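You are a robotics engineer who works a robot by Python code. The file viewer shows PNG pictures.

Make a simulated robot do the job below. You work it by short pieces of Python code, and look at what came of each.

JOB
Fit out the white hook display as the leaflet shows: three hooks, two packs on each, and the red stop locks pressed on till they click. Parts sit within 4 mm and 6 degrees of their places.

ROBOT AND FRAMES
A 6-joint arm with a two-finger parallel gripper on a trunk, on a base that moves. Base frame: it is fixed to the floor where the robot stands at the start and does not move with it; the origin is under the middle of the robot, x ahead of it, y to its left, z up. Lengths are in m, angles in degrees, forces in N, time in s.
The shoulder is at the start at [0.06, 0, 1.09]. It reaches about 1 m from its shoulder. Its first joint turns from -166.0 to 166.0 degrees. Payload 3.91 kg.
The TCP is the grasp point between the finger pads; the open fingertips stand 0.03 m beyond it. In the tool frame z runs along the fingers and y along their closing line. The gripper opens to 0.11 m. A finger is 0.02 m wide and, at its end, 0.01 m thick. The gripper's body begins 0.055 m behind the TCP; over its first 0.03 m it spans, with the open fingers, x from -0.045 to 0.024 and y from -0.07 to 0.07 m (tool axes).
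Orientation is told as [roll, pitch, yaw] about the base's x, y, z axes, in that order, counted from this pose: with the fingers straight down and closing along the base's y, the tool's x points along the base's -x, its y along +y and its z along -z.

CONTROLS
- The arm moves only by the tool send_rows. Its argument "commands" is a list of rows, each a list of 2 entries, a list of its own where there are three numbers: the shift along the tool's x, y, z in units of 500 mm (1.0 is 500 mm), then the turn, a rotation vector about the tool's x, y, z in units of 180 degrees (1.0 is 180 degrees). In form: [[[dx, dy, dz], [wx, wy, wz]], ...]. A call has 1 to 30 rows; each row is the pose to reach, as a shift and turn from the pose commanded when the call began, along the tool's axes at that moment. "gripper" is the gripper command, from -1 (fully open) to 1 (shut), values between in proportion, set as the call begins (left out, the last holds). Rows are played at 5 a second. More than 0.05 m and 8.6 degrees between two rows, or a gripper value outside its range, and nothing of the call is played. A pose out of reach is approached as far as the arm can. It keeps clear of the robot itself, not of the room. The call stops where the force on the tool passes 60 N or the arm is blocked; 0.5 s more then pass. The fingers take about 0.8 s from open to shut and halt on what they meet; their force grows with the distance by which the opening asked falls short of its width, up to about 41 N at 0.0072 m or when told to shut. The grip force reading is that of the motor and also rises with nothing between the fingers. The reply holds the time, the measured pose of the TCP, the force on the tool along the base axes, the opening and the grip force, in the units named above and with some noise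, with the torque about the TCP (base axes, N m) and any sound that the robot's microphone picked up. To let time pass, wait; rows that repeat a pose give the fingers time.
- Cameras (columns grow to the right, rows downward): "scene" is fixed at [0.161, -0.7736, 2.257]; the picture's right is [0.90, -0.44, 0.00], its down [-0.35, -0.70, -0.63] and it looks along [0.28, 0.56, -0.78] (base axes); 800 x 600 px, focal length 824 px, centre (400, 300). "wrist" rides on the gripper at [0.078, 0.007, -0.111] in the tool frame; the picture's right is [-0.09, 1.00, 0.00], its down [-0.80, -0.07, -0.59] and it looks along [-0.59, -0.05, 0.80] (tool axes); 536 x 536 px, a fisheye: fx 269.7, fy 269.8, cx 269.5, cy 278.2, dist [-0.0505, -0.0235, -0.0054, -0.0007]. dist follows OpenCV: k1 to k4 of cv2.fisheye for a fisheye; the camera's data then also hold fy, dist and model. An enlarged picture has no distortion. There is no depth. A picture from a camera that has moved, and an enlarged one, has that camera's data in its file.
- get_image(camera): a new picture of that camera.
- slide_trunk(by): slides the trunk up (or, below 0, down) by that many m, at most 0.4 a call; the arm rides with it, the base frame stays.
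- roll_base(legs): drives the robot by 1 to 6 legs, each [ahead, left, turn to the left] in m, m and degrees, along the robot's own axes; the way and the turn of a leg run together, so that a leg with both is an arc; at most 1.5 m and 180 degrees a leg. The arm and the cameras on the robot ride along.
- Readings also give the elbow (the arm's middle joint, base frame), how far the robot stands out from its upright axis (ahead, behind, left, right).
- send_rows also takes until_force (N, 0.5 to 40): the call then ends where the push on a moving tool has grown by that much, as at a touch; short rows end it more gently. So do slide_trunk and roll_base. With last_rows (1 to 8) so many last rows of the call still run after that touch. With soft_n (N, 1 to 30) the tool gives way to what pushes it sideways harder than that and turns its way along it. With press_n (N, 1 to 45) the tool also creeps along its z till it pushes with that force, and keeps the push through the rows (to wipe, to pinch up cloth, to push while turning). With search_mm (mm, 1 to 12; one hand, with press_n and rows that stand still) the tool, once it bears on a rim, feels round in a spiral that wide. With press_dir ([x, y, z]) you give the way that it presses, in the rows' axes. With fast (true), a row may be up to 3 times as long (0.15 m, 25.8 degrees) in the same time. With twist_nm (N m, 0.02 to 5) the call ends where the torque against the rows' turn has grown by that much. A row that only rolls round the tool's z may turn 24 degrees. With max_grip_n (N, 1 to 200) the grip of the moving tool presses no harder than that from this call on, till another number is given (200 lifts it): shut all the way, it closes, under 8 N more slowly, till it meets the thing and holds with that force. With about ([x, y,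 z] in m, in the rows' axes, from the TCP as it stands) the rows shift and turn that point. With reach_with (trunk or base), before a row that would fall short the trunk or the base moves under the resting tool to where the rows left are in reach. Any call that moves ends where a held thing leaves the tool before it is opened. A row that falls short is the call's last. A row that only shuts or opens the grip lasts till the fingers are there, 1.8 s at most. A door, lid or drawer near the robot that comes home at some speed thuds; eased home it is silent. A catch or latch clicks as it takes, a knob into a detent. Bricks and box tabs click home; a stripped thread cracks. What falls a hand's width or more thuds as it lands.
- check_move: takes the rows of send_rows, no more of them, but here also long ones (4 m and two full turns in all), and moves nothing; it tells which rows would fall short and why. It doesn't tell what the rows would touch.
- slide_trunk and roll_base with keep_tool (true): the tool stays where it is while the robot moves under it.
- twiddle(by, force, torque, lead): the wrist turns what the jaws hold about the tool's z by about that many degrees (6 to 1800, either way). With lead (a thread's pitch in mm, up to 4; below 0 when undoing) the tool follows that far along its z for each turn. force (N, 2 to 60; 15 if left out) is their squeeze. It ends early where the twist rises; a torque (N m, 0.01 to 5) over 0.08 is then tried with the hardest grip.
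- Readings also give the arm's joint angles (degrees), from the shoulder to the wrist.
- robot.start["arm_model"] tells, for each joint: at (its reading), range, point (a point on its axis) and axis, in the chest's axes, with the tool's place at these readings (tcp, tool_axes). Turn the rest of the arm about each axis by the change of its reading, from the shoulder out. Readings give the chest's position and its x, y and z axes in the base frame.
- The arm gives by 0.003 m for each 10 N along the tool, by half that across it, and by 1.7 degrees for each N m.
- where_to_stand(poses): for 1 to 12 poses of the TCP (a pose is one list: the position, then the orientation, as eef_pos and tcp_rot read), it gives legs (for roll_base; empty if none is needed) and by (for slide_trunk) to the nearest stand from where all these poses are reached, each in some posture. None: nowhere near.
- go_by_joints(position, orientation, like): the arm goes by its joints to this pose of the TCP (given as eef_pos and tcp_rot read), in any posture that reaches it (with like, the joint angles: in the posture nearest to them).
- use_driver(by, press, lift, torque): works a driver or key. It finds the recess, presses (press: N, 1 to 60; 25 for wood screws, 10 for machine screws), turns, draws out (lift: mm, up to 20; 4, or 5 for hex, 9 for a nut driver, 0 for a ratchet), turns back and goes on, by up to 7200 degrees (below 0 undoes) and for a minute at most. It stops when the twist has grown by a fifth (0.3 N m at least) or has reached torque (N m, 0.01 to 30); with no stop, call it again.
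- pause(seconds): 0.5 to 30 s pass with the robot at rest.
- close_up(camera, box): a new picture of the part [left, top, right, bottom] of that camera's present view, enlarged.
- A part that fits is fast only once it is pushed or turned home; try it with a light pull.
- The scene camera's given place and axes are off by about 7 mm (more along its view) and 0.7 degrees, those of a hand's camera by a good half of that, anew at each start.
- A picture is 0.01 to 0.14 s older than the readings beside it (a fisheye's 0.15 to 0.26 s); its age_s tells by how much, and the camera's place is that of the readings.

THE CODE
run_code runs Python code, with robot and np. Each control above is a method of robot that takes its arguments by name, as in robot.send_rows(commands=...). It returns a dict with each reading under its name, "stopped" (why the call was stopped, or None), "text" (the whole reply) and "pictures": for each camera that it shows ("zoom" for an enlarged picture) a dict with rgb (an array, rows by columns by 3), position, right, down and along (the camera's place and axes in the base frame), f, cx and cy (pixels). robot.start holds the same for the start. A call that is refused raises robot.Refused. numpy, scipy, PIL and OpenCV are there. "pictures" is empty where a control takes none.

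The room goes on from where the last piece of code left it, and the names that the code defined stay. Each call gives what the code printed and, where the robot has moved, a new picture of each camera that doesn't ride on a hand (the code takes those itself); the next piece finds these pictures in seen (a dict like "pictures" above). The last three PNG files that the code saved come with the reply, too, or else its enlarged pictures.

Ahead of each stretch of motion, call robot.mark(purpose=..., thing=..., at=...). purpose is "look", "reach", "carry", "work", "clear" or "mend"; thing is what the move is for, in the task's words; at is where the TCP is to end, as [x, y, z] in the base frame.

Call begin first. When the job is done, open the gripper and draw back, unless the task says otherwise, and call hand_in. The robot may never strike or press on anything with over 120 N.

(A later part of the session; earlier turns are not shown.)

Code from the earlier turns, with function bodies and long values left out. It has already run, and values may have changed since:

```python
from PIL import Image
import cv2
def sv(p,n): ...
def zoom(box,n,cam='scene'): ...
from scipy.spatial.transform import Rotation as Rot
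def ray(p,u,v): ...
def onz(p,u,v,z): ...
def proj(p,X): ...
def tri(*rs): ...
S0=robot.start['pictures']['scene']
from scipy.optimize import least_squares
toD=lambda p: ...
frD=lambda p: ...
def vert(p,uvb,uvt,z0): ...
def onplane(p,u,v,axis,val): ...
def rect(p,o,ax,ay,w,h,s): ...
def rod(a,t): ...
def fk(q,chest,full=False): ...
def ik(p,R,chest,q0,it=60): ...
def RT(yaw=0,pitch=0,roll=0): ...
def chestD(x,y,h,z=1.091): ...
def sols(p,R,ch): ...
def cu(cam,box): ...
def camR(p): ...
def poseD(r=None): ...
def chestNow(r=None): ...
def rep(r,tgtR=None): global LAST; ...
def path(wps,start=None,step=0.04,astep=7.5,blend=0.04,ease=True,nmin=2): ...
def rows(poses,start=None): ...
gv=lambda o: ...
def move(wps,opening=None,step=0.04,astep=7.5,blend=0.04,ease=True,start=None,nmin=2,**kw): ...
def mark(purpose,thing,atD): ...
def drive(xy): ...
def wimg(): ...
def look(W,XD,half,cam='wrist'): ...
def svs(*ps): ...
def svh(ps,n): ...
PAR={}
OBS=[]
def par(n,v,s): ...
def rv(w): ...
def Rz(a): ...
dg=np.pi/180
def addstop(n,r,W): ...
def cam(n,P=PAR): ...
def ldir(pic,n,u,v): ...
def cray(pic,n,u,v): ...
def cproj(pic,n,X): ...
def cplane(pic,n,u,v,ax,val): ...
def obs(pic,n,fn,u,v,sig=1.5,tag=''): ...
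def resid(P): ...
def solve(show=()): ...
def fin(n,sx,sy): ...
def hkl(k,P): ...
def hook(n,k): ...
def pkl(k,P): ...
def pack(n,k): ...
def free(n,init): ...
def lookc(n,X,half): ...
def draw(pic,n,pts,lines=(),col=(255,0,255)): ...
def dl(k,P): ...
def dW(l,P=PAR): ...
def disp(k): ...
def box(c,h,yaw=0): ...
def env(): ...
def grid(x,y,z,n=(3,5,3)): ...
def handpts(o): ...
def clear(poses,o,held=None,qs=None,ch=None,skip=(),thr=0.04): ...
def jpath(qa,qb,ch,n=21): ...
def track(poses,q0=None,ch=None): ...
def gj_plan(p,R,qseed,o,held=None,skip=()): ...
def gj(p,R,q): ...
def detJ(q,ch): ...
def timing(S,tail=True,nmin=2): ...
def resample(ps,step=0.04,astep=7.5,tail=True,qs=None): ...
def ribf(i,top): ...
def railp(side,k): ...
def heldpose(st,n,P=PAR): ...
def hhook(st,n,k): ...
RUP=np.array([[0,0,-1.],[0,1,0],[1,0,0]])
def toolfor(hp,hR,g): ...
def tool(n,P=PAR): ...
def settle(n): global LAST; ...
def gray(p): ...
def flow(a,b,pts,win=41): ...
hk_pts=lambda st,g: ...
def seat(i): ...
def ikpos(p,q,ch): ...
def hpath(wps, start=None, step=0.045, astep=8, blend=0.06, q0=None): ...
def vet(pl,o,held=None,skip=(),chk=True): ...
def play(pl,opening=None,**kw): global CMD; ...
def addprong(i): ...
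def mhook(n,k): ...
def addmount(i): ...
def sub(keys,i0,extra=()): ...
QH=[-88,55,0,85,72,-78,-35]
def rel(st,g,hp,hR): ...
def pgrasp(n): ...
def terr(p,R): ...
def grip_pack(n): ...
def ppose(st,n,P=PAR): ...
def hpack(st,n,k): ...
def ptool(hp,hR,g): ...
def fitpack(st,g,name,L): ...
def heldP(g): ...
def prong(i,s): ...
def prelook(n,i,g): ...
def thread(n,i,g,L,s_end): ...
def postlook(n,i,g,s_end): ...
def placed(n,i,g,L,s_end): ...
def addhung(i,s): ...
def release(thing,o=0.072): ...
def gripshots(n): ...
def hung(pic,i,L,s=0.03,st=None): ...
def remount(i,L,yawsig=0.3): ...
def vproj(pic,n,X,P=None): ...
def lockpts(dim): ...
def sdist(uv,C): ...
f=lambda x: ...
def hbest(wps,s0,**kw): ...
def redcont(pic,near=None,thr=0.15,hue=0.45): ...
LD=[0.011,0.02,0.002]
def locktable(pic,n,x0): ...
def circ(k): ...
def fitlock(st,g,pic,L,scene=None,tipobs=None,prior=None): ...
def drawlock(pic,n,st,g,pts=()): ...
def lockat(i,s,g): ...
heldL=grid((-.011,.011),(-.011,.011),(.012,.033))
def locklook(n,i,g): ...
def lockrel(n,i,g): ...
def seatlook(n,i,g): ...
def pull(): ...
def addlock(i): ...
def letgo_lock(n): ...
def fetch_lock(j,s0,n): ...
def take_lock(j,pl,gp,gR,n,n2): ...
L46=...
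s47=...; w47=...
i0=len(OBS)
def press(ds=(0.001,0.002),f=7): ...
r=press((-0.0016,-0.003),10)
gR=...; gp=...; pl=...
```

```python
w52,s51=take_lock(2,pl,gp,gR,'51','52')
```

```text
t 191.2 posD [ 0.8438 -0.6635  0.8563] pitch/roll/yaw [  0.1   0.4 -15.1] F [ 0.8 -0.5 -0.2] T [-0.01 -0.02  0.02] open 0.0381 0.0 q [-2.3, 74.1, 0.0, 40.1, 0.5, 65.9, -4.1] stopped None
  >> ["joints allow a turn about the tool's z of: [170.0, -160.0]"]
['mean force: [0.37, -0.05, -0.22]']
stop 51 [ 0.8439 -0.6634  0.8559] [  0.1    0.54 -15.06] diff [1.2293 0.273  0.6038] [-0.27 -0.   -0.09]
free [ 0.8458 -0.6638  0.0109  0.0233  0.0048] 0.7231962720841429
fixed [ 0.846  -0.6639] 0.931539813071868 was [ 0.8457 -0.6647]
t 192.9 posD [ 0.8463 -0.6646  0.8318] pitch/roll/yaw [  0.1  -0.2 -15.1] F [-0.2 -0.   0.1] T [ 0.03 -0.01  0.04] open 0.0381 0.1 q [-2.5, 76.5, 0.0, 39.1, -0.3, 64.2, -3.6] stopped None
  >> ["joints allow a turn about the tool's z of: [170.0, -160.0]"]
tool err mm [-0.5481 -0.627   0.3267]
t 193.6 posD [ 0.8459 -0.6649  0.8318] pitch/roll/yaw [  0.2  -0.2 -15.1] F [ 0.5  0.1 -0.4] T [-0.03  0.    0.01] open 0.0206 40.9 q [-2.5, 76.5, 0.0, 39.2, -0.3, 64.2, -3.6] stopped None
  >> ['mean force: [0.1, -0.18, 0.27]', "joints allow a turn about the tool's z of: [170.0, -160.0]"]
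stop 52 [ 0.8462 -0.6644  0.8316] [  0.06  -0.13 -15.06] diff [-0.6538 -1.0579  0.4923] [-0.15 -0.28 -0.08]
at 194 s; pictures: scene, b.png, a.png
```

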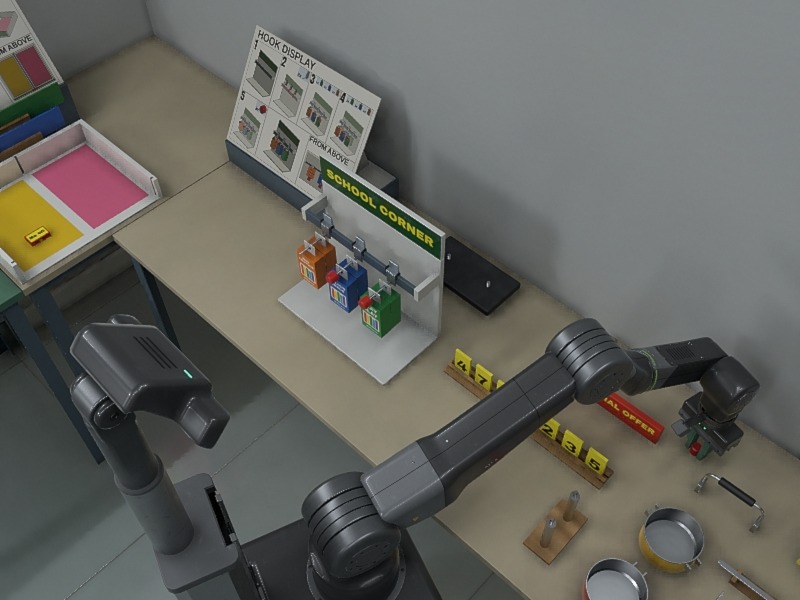

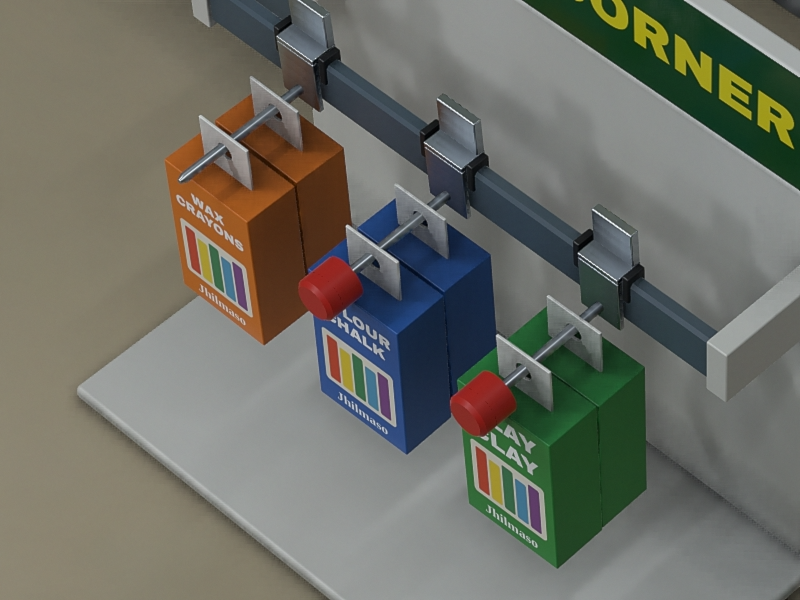

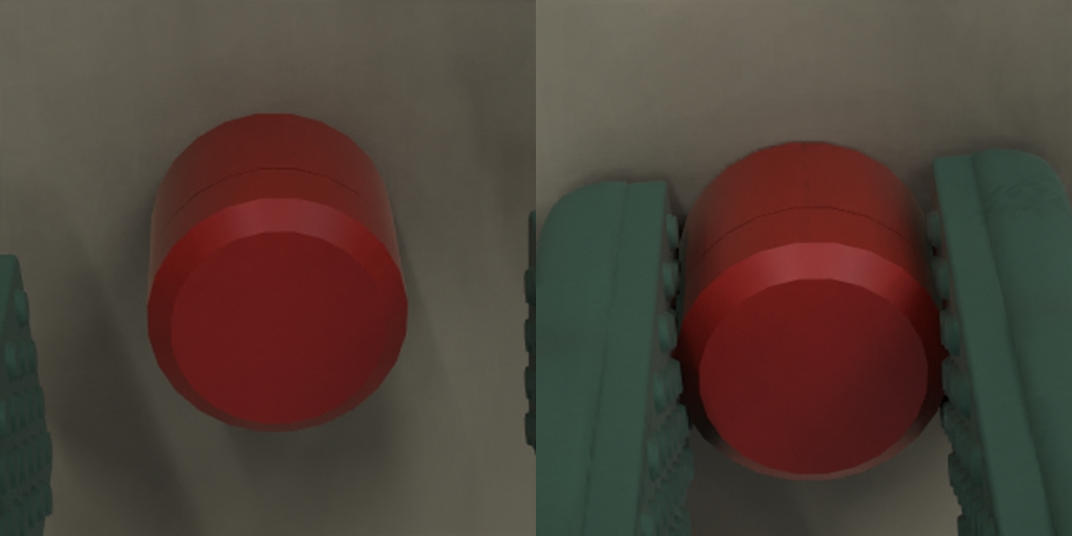

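```python
L52={'rim':[(270,141),(200,164),(342,161)],'ch':[(274,242),(277,480)],'top':[(275,279),(277,473),(163,378),(391,374)],'seam':[(272,207)]}
fitlock('52','l52',w52,L52)
pre=lockat(0,0.0755+0.028,'l52'); pre=(pre[0]+[0,0,0.003],pre[1]); s0=tool('52')
pl=hbest([(s0[0]+[0,0,0.07],s0[1]),(s0[0]+[-0.025,0.04,0.13],s0[1]),([0.55,-0.25,1.02],None),([0.49,-0.06,1.0],None),(pre[0]+[-0.008,0,0],pre[1],QH),pre],s0); c=vet(pl,0.022,heldL,skip=('table',))
if c>0.012 and len(pl['poses'])<=30:
    mark('carry','red stop lock',lockat(0,0.064,'l52')[0])
    r=play(pl); w53,w53b,s53=locklook('53',0,'l52')
```

```text
l52 [-0.0898  0.0985 32.044 ] [ 0.0254  0.3113 -0.    ] st [-0. -0.  0.] res [ 0.9 -0.4 -0.3  0.4  0.5 -0.3 -0.1 -0.1 -0.1 -0. ]
det [0.0003 0.0003 0.0011 0.0006]
clear 61 [(('fing', 'lock2'), (0.0223, 46)), (('held', 'lock2'), (0.0227, 46)), (('held', 'lock1'), (0.0243, 52)), (('fing', 'lock1'), (0.025, 53)), (('held', 'prong0'), (0.0267, 60)), (('body', 'handle'), (0.0272, 0)), (('fing', 'handle'), (0.0304, 0))]
track end [-101.   65.    0.   70.   81.  -85.  -45.] maxerr 0.0 max dq 9.5 min|j6| 0.1
rows 26 plan end [-101.   65.    0.   70.   81.  -85.  -45.] dev 0.1 every row is in reach
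t 199.9 posD [0.5057 0.1588 0.9911] pitch/roll/yaw [-92.49  -0.18  -0.4 ] F [-0.2 -0.5 -0.1] T [-0.01 -0.01 -0.01] open 0.0206 41.0 q [-101.0, 64.8, 0.0, 70.4, 81.2, -84.9, -44.3] stopped None
  >> ["joints allow a turn about the tool's z of: [210.0, -120.0]"]
['mean force: [-0.16, -0.01, -0.11]']
stop 53 [0.5053 0.1585 0.9903] [-92.53  -0.22  -0.27] diff [0.3516 0.9697 1.6761] [-0.28 -0.07 -0.07]
pred tip [266. 128.] mouth-tip [-28.6662   0.1199  -1.6727]
at 200 s; pictures: scene, a.png, b.png
```

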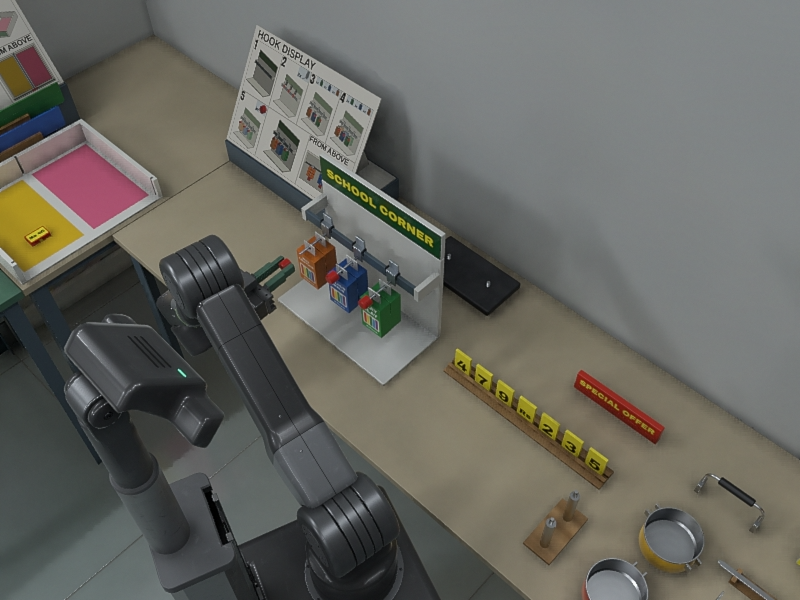

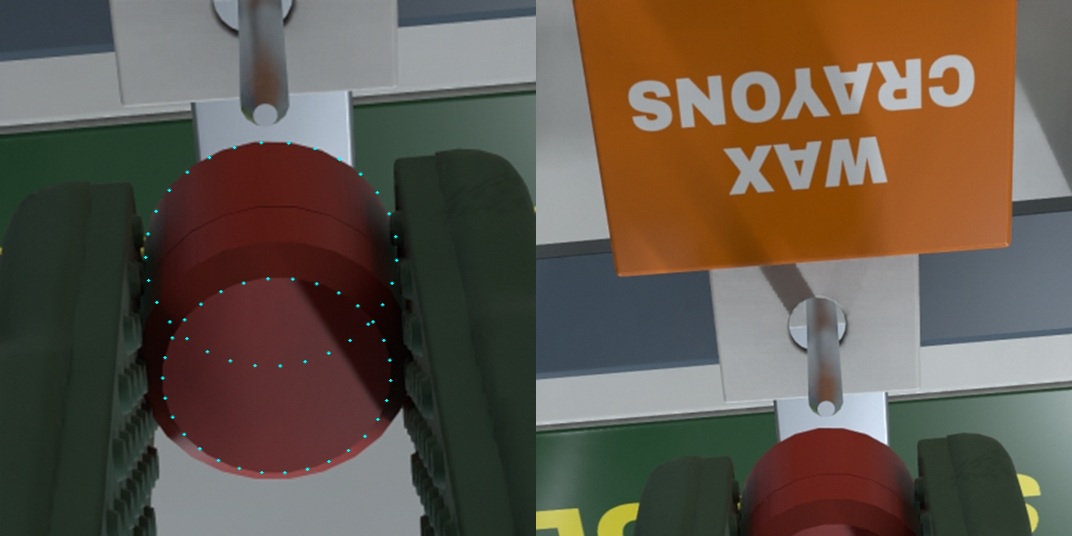

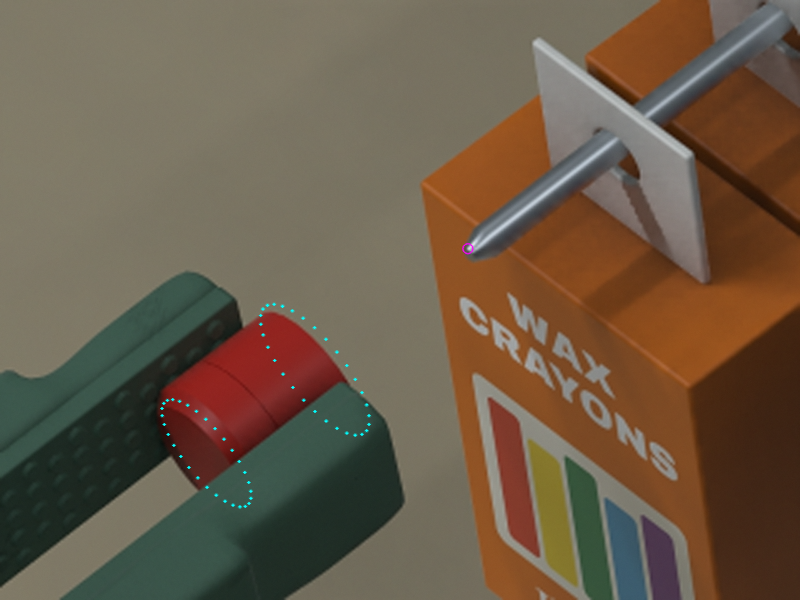

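```python
par('m0',PAR['m0'],[.0003,.0002,.0002,.2*dg,.5*dg,.3*dg]); i0=len(OBS); obs(s53,None,mhook('m0','tip'),470,251.5,1); sub(['m0'],i0)
fitlock('53','l53',w53,L52,(s53,{'rim':[(272,312),(312,335),(343,374)],'seam':[(203,362),(245,386),(275,427)],'top':[(172,407),(230,462),(163,432),(194,486)]}),[(w53,mhook('m0','tip'),265,114)],prior=PAR['l52'])
lockrel('53',0,'l53')
mark('work','red stop lock',lockat(0,0.064,'l53')[0])
pl=hpath([lockat(0,0.086,'l53'),lockat(0,0.062,'l53')],tool('53'),step=0.005,blend=0.003)
r=play(pl,until_force=5); w54,s54=seatlook('54',0,'l53')
```

```text
sub cost 0.2 []
  m0 [ 0.6412  0.1578  0.996   0.0012 -0.0363 -0.0052] +- [0.0003 0.0002 0.0002 0.0035 0.0065 0.0044]
l53 [ 0.0485  0.0488 31.7487] [ 0.183   0.2177 -0.    ] st [-1.1801 -0.3893  0.5096] res [ 0.8 -0.7 -0.1  0.2  0.2 -0.5 -0.4 -0.4 -0.2 -0.2 -0.7  0.8  0.4 -1.  -0.1 -1.5 -0.2  0.2 -2.  -0.1  1.   0.7]
mouth s mm 105.5 off [-0.0012 -0.301  -0.0107] axis deg [ 0.0033 -0.2535 -0.1262]
t 203.4 posD [0.548  0.1587 0.9933] pitch/roll/yaw [-92.3    0.13  -0.2 ] F [-2.3 -0.7  1. ] T [ 0.   -0.05 -0.08] open 0.0206 40.8 q [-97.0, 65.1, 0.0, 68.8, 78.4, -81.5, -44.7] stopped stopped in row 11: the force on the tool changed by as much as was asked; the commanded pose now lies on the row's line, as far along as the tool got
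  >> ["joints allow a turn about the tool's z of: [210.0, -120.0]", 'heard: snap', "stopped in row 11: the force on the tool changed by as much as was asked; the commanded pose now lies on the row's line, as far along as the tool got"]
stop 54 [0.5477 0.1583 0.992 ] [-92.29   0.1   -0.09] diff [0.4894 0.6633 2.629 ] [-0.21  0.   -0.05]
mouth s mm 61.8 off [ 0.02    0.1959 -0.5214] axis deg [-0.0007  0.0033  0.0196]
at 203 s; pictures: scene, a.png, b.png
```

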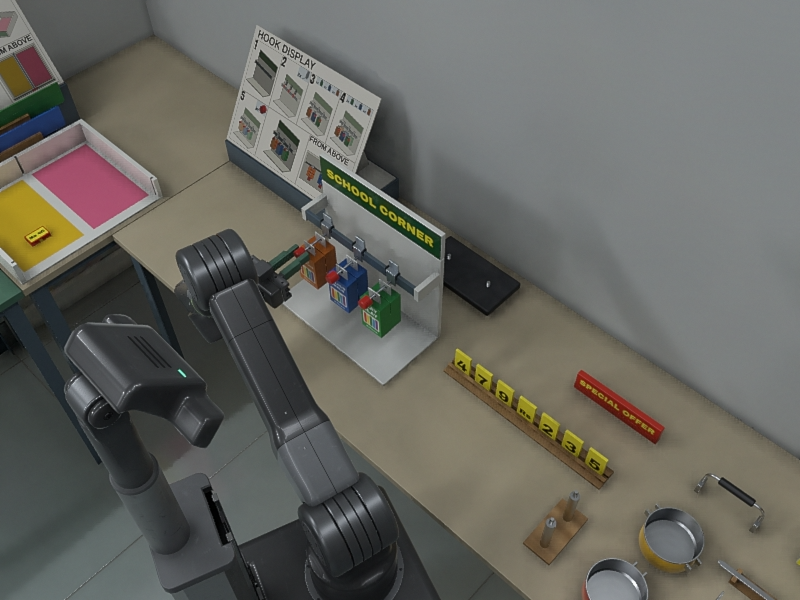

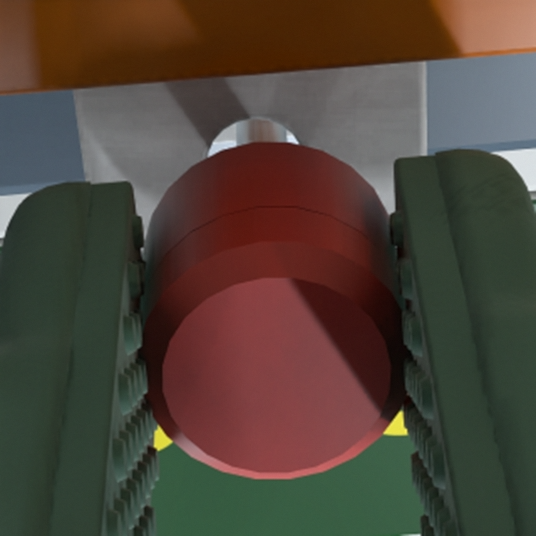

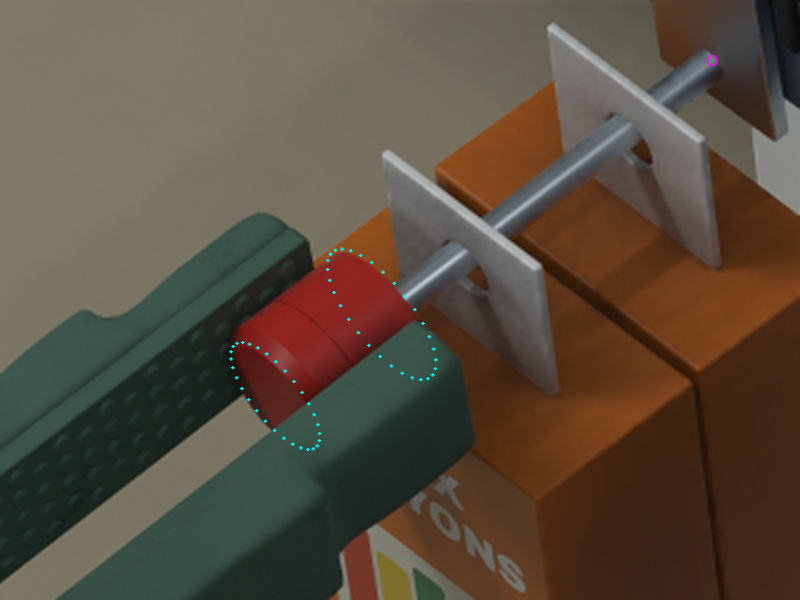

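```python
r=press((-0.0012,-0.0022),7)
if r['stopped'] or toD(r['ft_force'])[0]>1.5:
    addlock(0); s0=letgo_lock('55')
    end=s0[0]+[-0.14,0,0.06]; mark('clear','red stop lock',end)
    pl=hpath([(s0[0]+[-0.05,0,0.005],s0[1]),(end,s0[1])],s0,step=0.035); c=vet(pl,0.11)
    r=play(pl,0.11); W56=settle('56')
    s56=cu('scene',[285,205,415,345]); sv(s56,'b.png'); w56=cu('wrist',[110,50,330,230]); svh([W56,w56],'a.png')
```

```text
t 204.1 posD [0.5478 0.1583 0.9938] pitch/roll/yaw [-92.1    0.09  -0.1 ] F [3.  0.2 0.8] T [-0.01  0.    0.04] open 0.0206 41.1 q [-97.1, 64.9, 0.0, 69.1, 78.5, -81.3, -44.7] stopped None
  >> ["joints allow a turn about the tool's z of: [210.0, -120.0]"]
t 205.2 posD [0.5445 0.1585 0.9923] pitch/roll/yaw [-92.2    0.03   0.  ] F [-0.3  0.3  0.2] T [ 0.01 -0.01  0.02] open 0.0382 0.0 q [-97.2, 64.9, 0.0, 69.1, 78.5, -81.4, -44.7] stopped None
  >> ['mean force: [1.9, 0.9, -0.02]', "joints allow a turn about the tool's z of: [210.0, -120.0]"]
stop 55 [0.5444 0.1587 0.9919] [-92.18   0.02   0.11] diff [ 0.1602 -0.4085  0.765 ] [-0.22  0.04 -0.01]
clear 61 [(('fing', 'pk1_47'), (0.0072, 0)), (('fing', 'lock1'), (0.0159, 0)), (('fing', 'tb1_47'), (0.0232, 0)), (('fing', 'pk0_47'), (0.0272, 0)), (('fing', 'prong1'), (0.0278, 0)), (('fing', 'pk1_16'), (0.0352, 0))]
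track end [-111.   57.    0.   74.   88.  -91.  -49.] maxerr 0.0 max dq 2.6 min|j6| 82.3
rows 7 plan end [-111.   57.    0.   74.   88.  -91.  -49.] dev 0.0 every row is in reach
t 207.0 posD [0.4041 0.1597 1.0526] pitch/roll/yaw [-92.1   -0.14  -0.3 ] F [ 0.5 -0.3  0.2] T [-0.02  0.01  0.01] open 0.1096 0.0 q [-110.8, 56.8, 0.0, 73.8, 88.3, -91.3, -49.4] stopped None
  >> ["joints allow a turn about the tool's z of: [220.0, -120.0]"]
['mean force: [0.2, -0.15, 0.32]']
stop 56 [0.4045 0.1594 1.0519] [-92.22  -0.18  -0.41] diff [-0.4086  0.5524  0.8846] [-0.19 -0.05 -0.07]
at 208 s; pictures: scene, b.png, a.png
```

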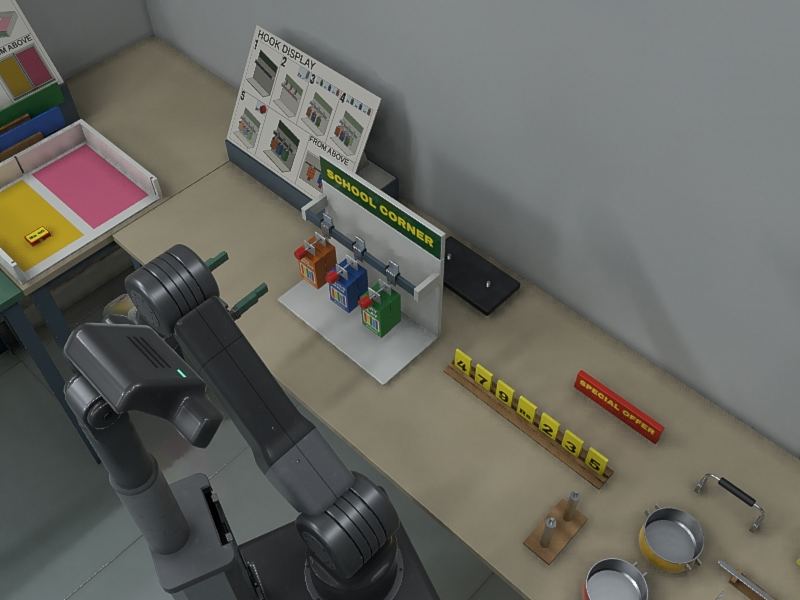

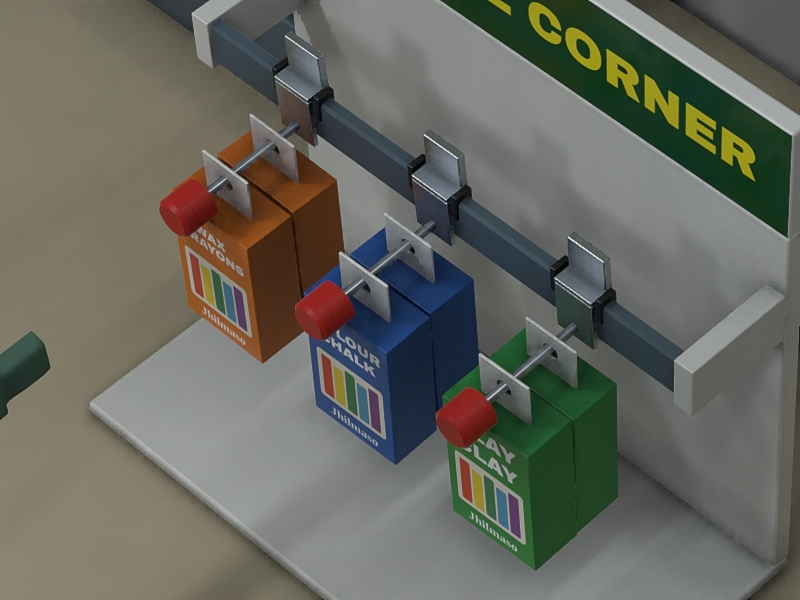

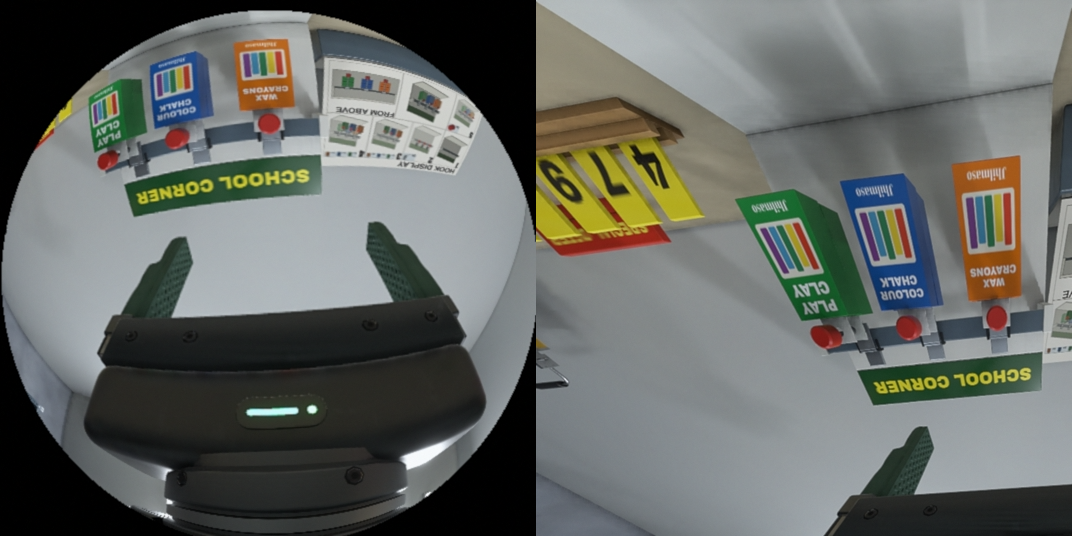

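```python
sf=cu('scene',[285,215,410,345]); sv(sf,'b.png')
wf=[lookc('56',prong(i,0.063)+[0,0,-0.05],h) for i,h in [(0,58),(1,58),(2,52)]]; svh(wf,'a.png')
SF=robot.get_image(camera='scene')['pictures']['scene']
d=np.abs(cv2.GaussianBlur(np.asarray(SF['rgb']).astype(np.float32),(0,0),1)-cv2.GaussianBlur(np.asarray(S0['rgb']).astype(np.float32),(0,0),1))
Image.fromarray(np.clip(d*4,0,255).astype(np.uint8)).save('c.png')
```

```text
at 208 s; pictures: b.png, a.png, c.png
```

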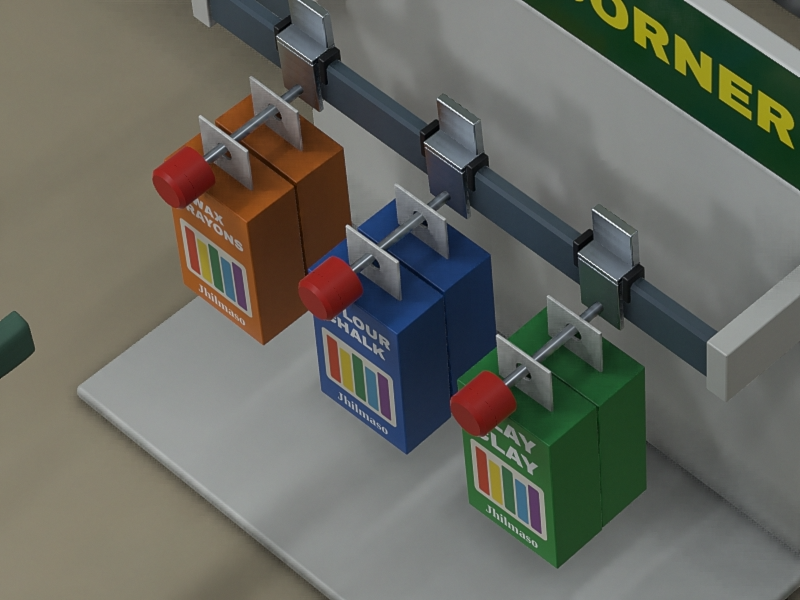

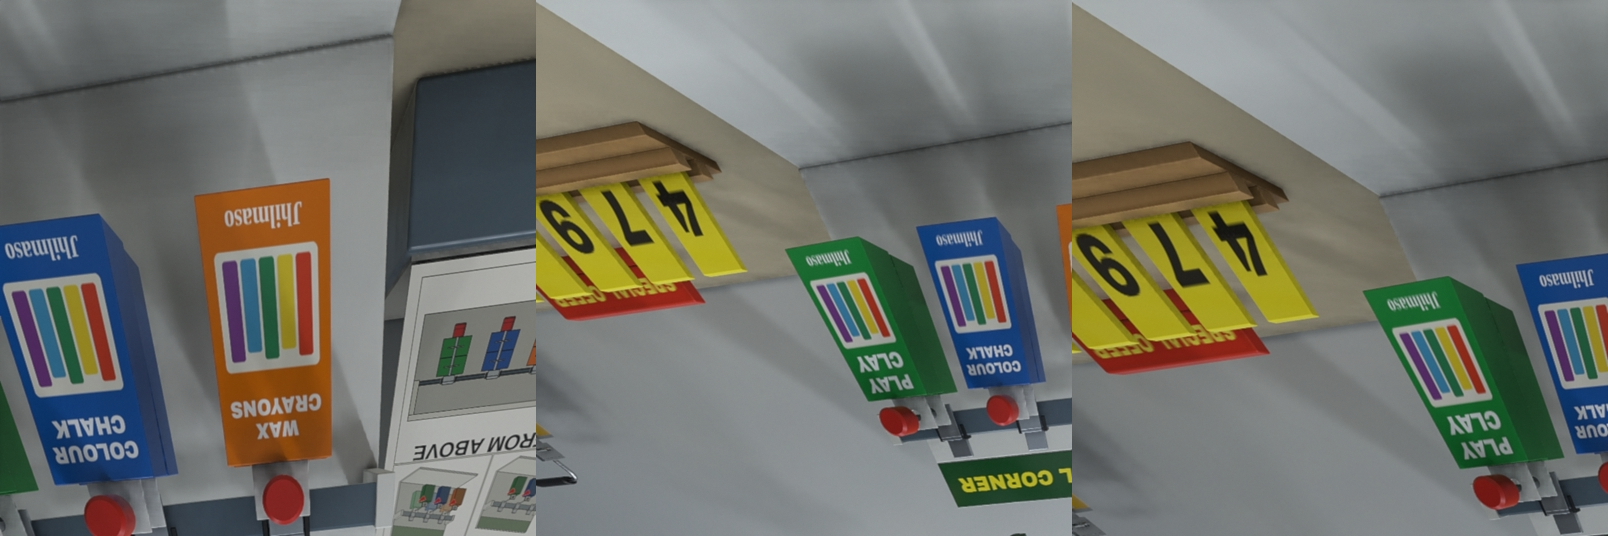

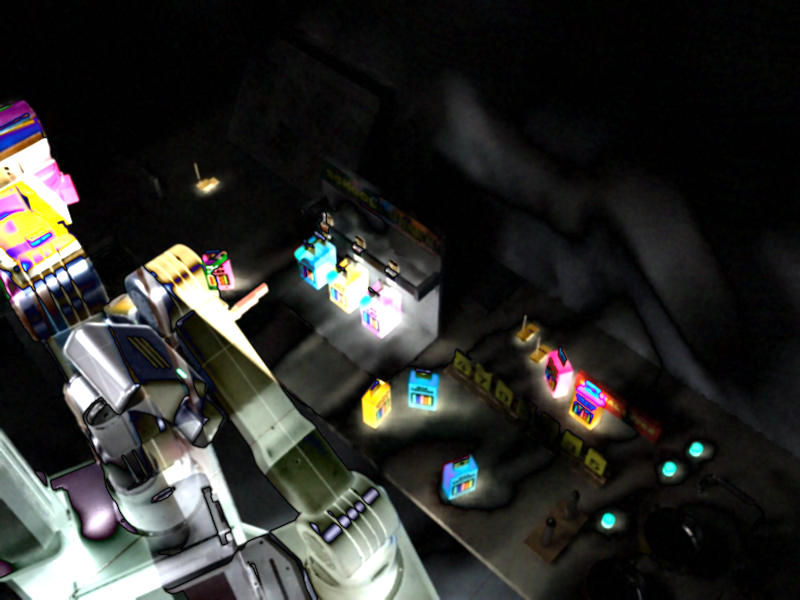

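```python
def hung2(i,L,s):
    def X(x,k): return prong(i,x[0])+[0,x[1],-0.0025]+Rot.from_euler('xyz',x[2:5],degrees=True).as_matrix()@(pkl(k,PAR)-pkl('hole',PAR))*1.01
    f=lambda x:np.r_[np.concatenate([cproj(p,st,X(x,k))-[u,v] for p,st,k,u,v in L]),x[1]/0.002]
    q=least_squares(f,[s,0,0,0,0],x_scale=[.001,.001,1,1,1]); print('hook',i,'leaflet',s*1000,'s,y mm',(q.x[:2]*1000).round(1),'rpy',(q.x[2:]-[0,0,PAR['disp'][2]]).round(1),'rms',np.sqrt(np.mean(q.fun**2)).round(1))
S_=lambda L:[(sf,None,*l) for l in L]; W_=lambda p,L,o=0:[(p,'56',k,u-o,v) for k,u,v in L]
hung2(0,S_([('tabl',199,115),('tabr',248,152),('ftr',248,221),('btr',294,185),('fbr',264,345)])+W_(wf[0],[('fbl',329,178),('fbr',194,195),('ftl',331,456),('ftr',227,465)]),0.0476)
hung2(1,S_([('tabl',346,225),('tabr',398,265),('ftr',395,334),('btr',443,295),('fbr',407,455)])+W_(wf[1],[('fbl',996,217),('fbr',917,227),('ftl',1030,382),('ftr',967,388)],536),0.0476)
hung2(2,S_([('tabl',497,335),('tabr',550,375),('ftr',549,446),('btr',597,405),('fbr',557,569)])+W_(wf[2],[('fbl',1448,276),('fbr',1363,291),('ftl',1529,459),('ftr',1461,468)],1072),0.0476)
hung2(0,S_([('tabl',250,77),('tabr',298,114),('ftr',297,182),('btr',343,147)]),0.0163)
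hung2(1,S_([('tabl',395,185),('tabr',446,223),('ftr',445,292),('btr',490,254),('fbr',454,415)]),0.0163)
hung2(2,S_([('tabl',547,296),('tabr',600,335),('ftr',598,404),('btr',644,365),('bbr',645,488)]),0.0163)
for i in range(3):
    C=redcont(sf,cproj(sf,None,prong(i,0.074)),thr=0.35,hue=0.12)[::3]; R=rv(PAR['m%d'%i][3:])@RUP
    q=least_squares(lambda x:sdist(vproj(sf,None,prong(i,x[0])+[0,x[1],0]+lockpts(LD)@R.T),C),[0.064,0],x_scale=.001,loss='soft_l1'); print('lock',i,q.x*1000,np.sqrt(np.mean(q.fun**2)).round(1),'hook off mm',((PAR['m%d'%i][:3]-seat(i)[0])*1000).round(1))
```

```text
hook 0 leaflet 47.6 s,y mm [48. -1.] rpy [ 1.1 -1.2  0.7] rms 0.8
hook 1 leaflet 47.6 s,y mm [48.1 -1.7] rpy [ 1.6 -1.6  0.8] rms 1.0
hook 2 leaflet 47.6 s,y mm [47.1  0.1] rpy [-0.2 -1.   1. ] rms 1.1
hook 0 leaflet 16.299999999999997 s,y mm [16.6 -0.7] rpy [ 3.4 -2.3  0.5] rms 0.8
hook 1 leaflet 16.299999999999997 s,y mm [17.4 -0.9] rpy [ 1.5 -1.2  1.7] rms 0.9
hook 2 leaflet 16.299999999999997 s,y mm [17.2 -0.6] rpy [ 1.1 -0.9  1.7] rms 1.2
lock 0 [63.6366 -0.372 ] 1.4 hook off mm [-0.  -0.   0.3]
lock 1 [63.3403 -0.317 ] 0.9 hook off mm [-0.1 -0.8  0.1]
lock 2 [63.4981  0.3715] 2.2 hook off mm [-0.1 -0.5  0.2]
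at 208 s; pictures: none, as the robot has not moved
```

Request:
hand_in()

```text
Handed in.
```

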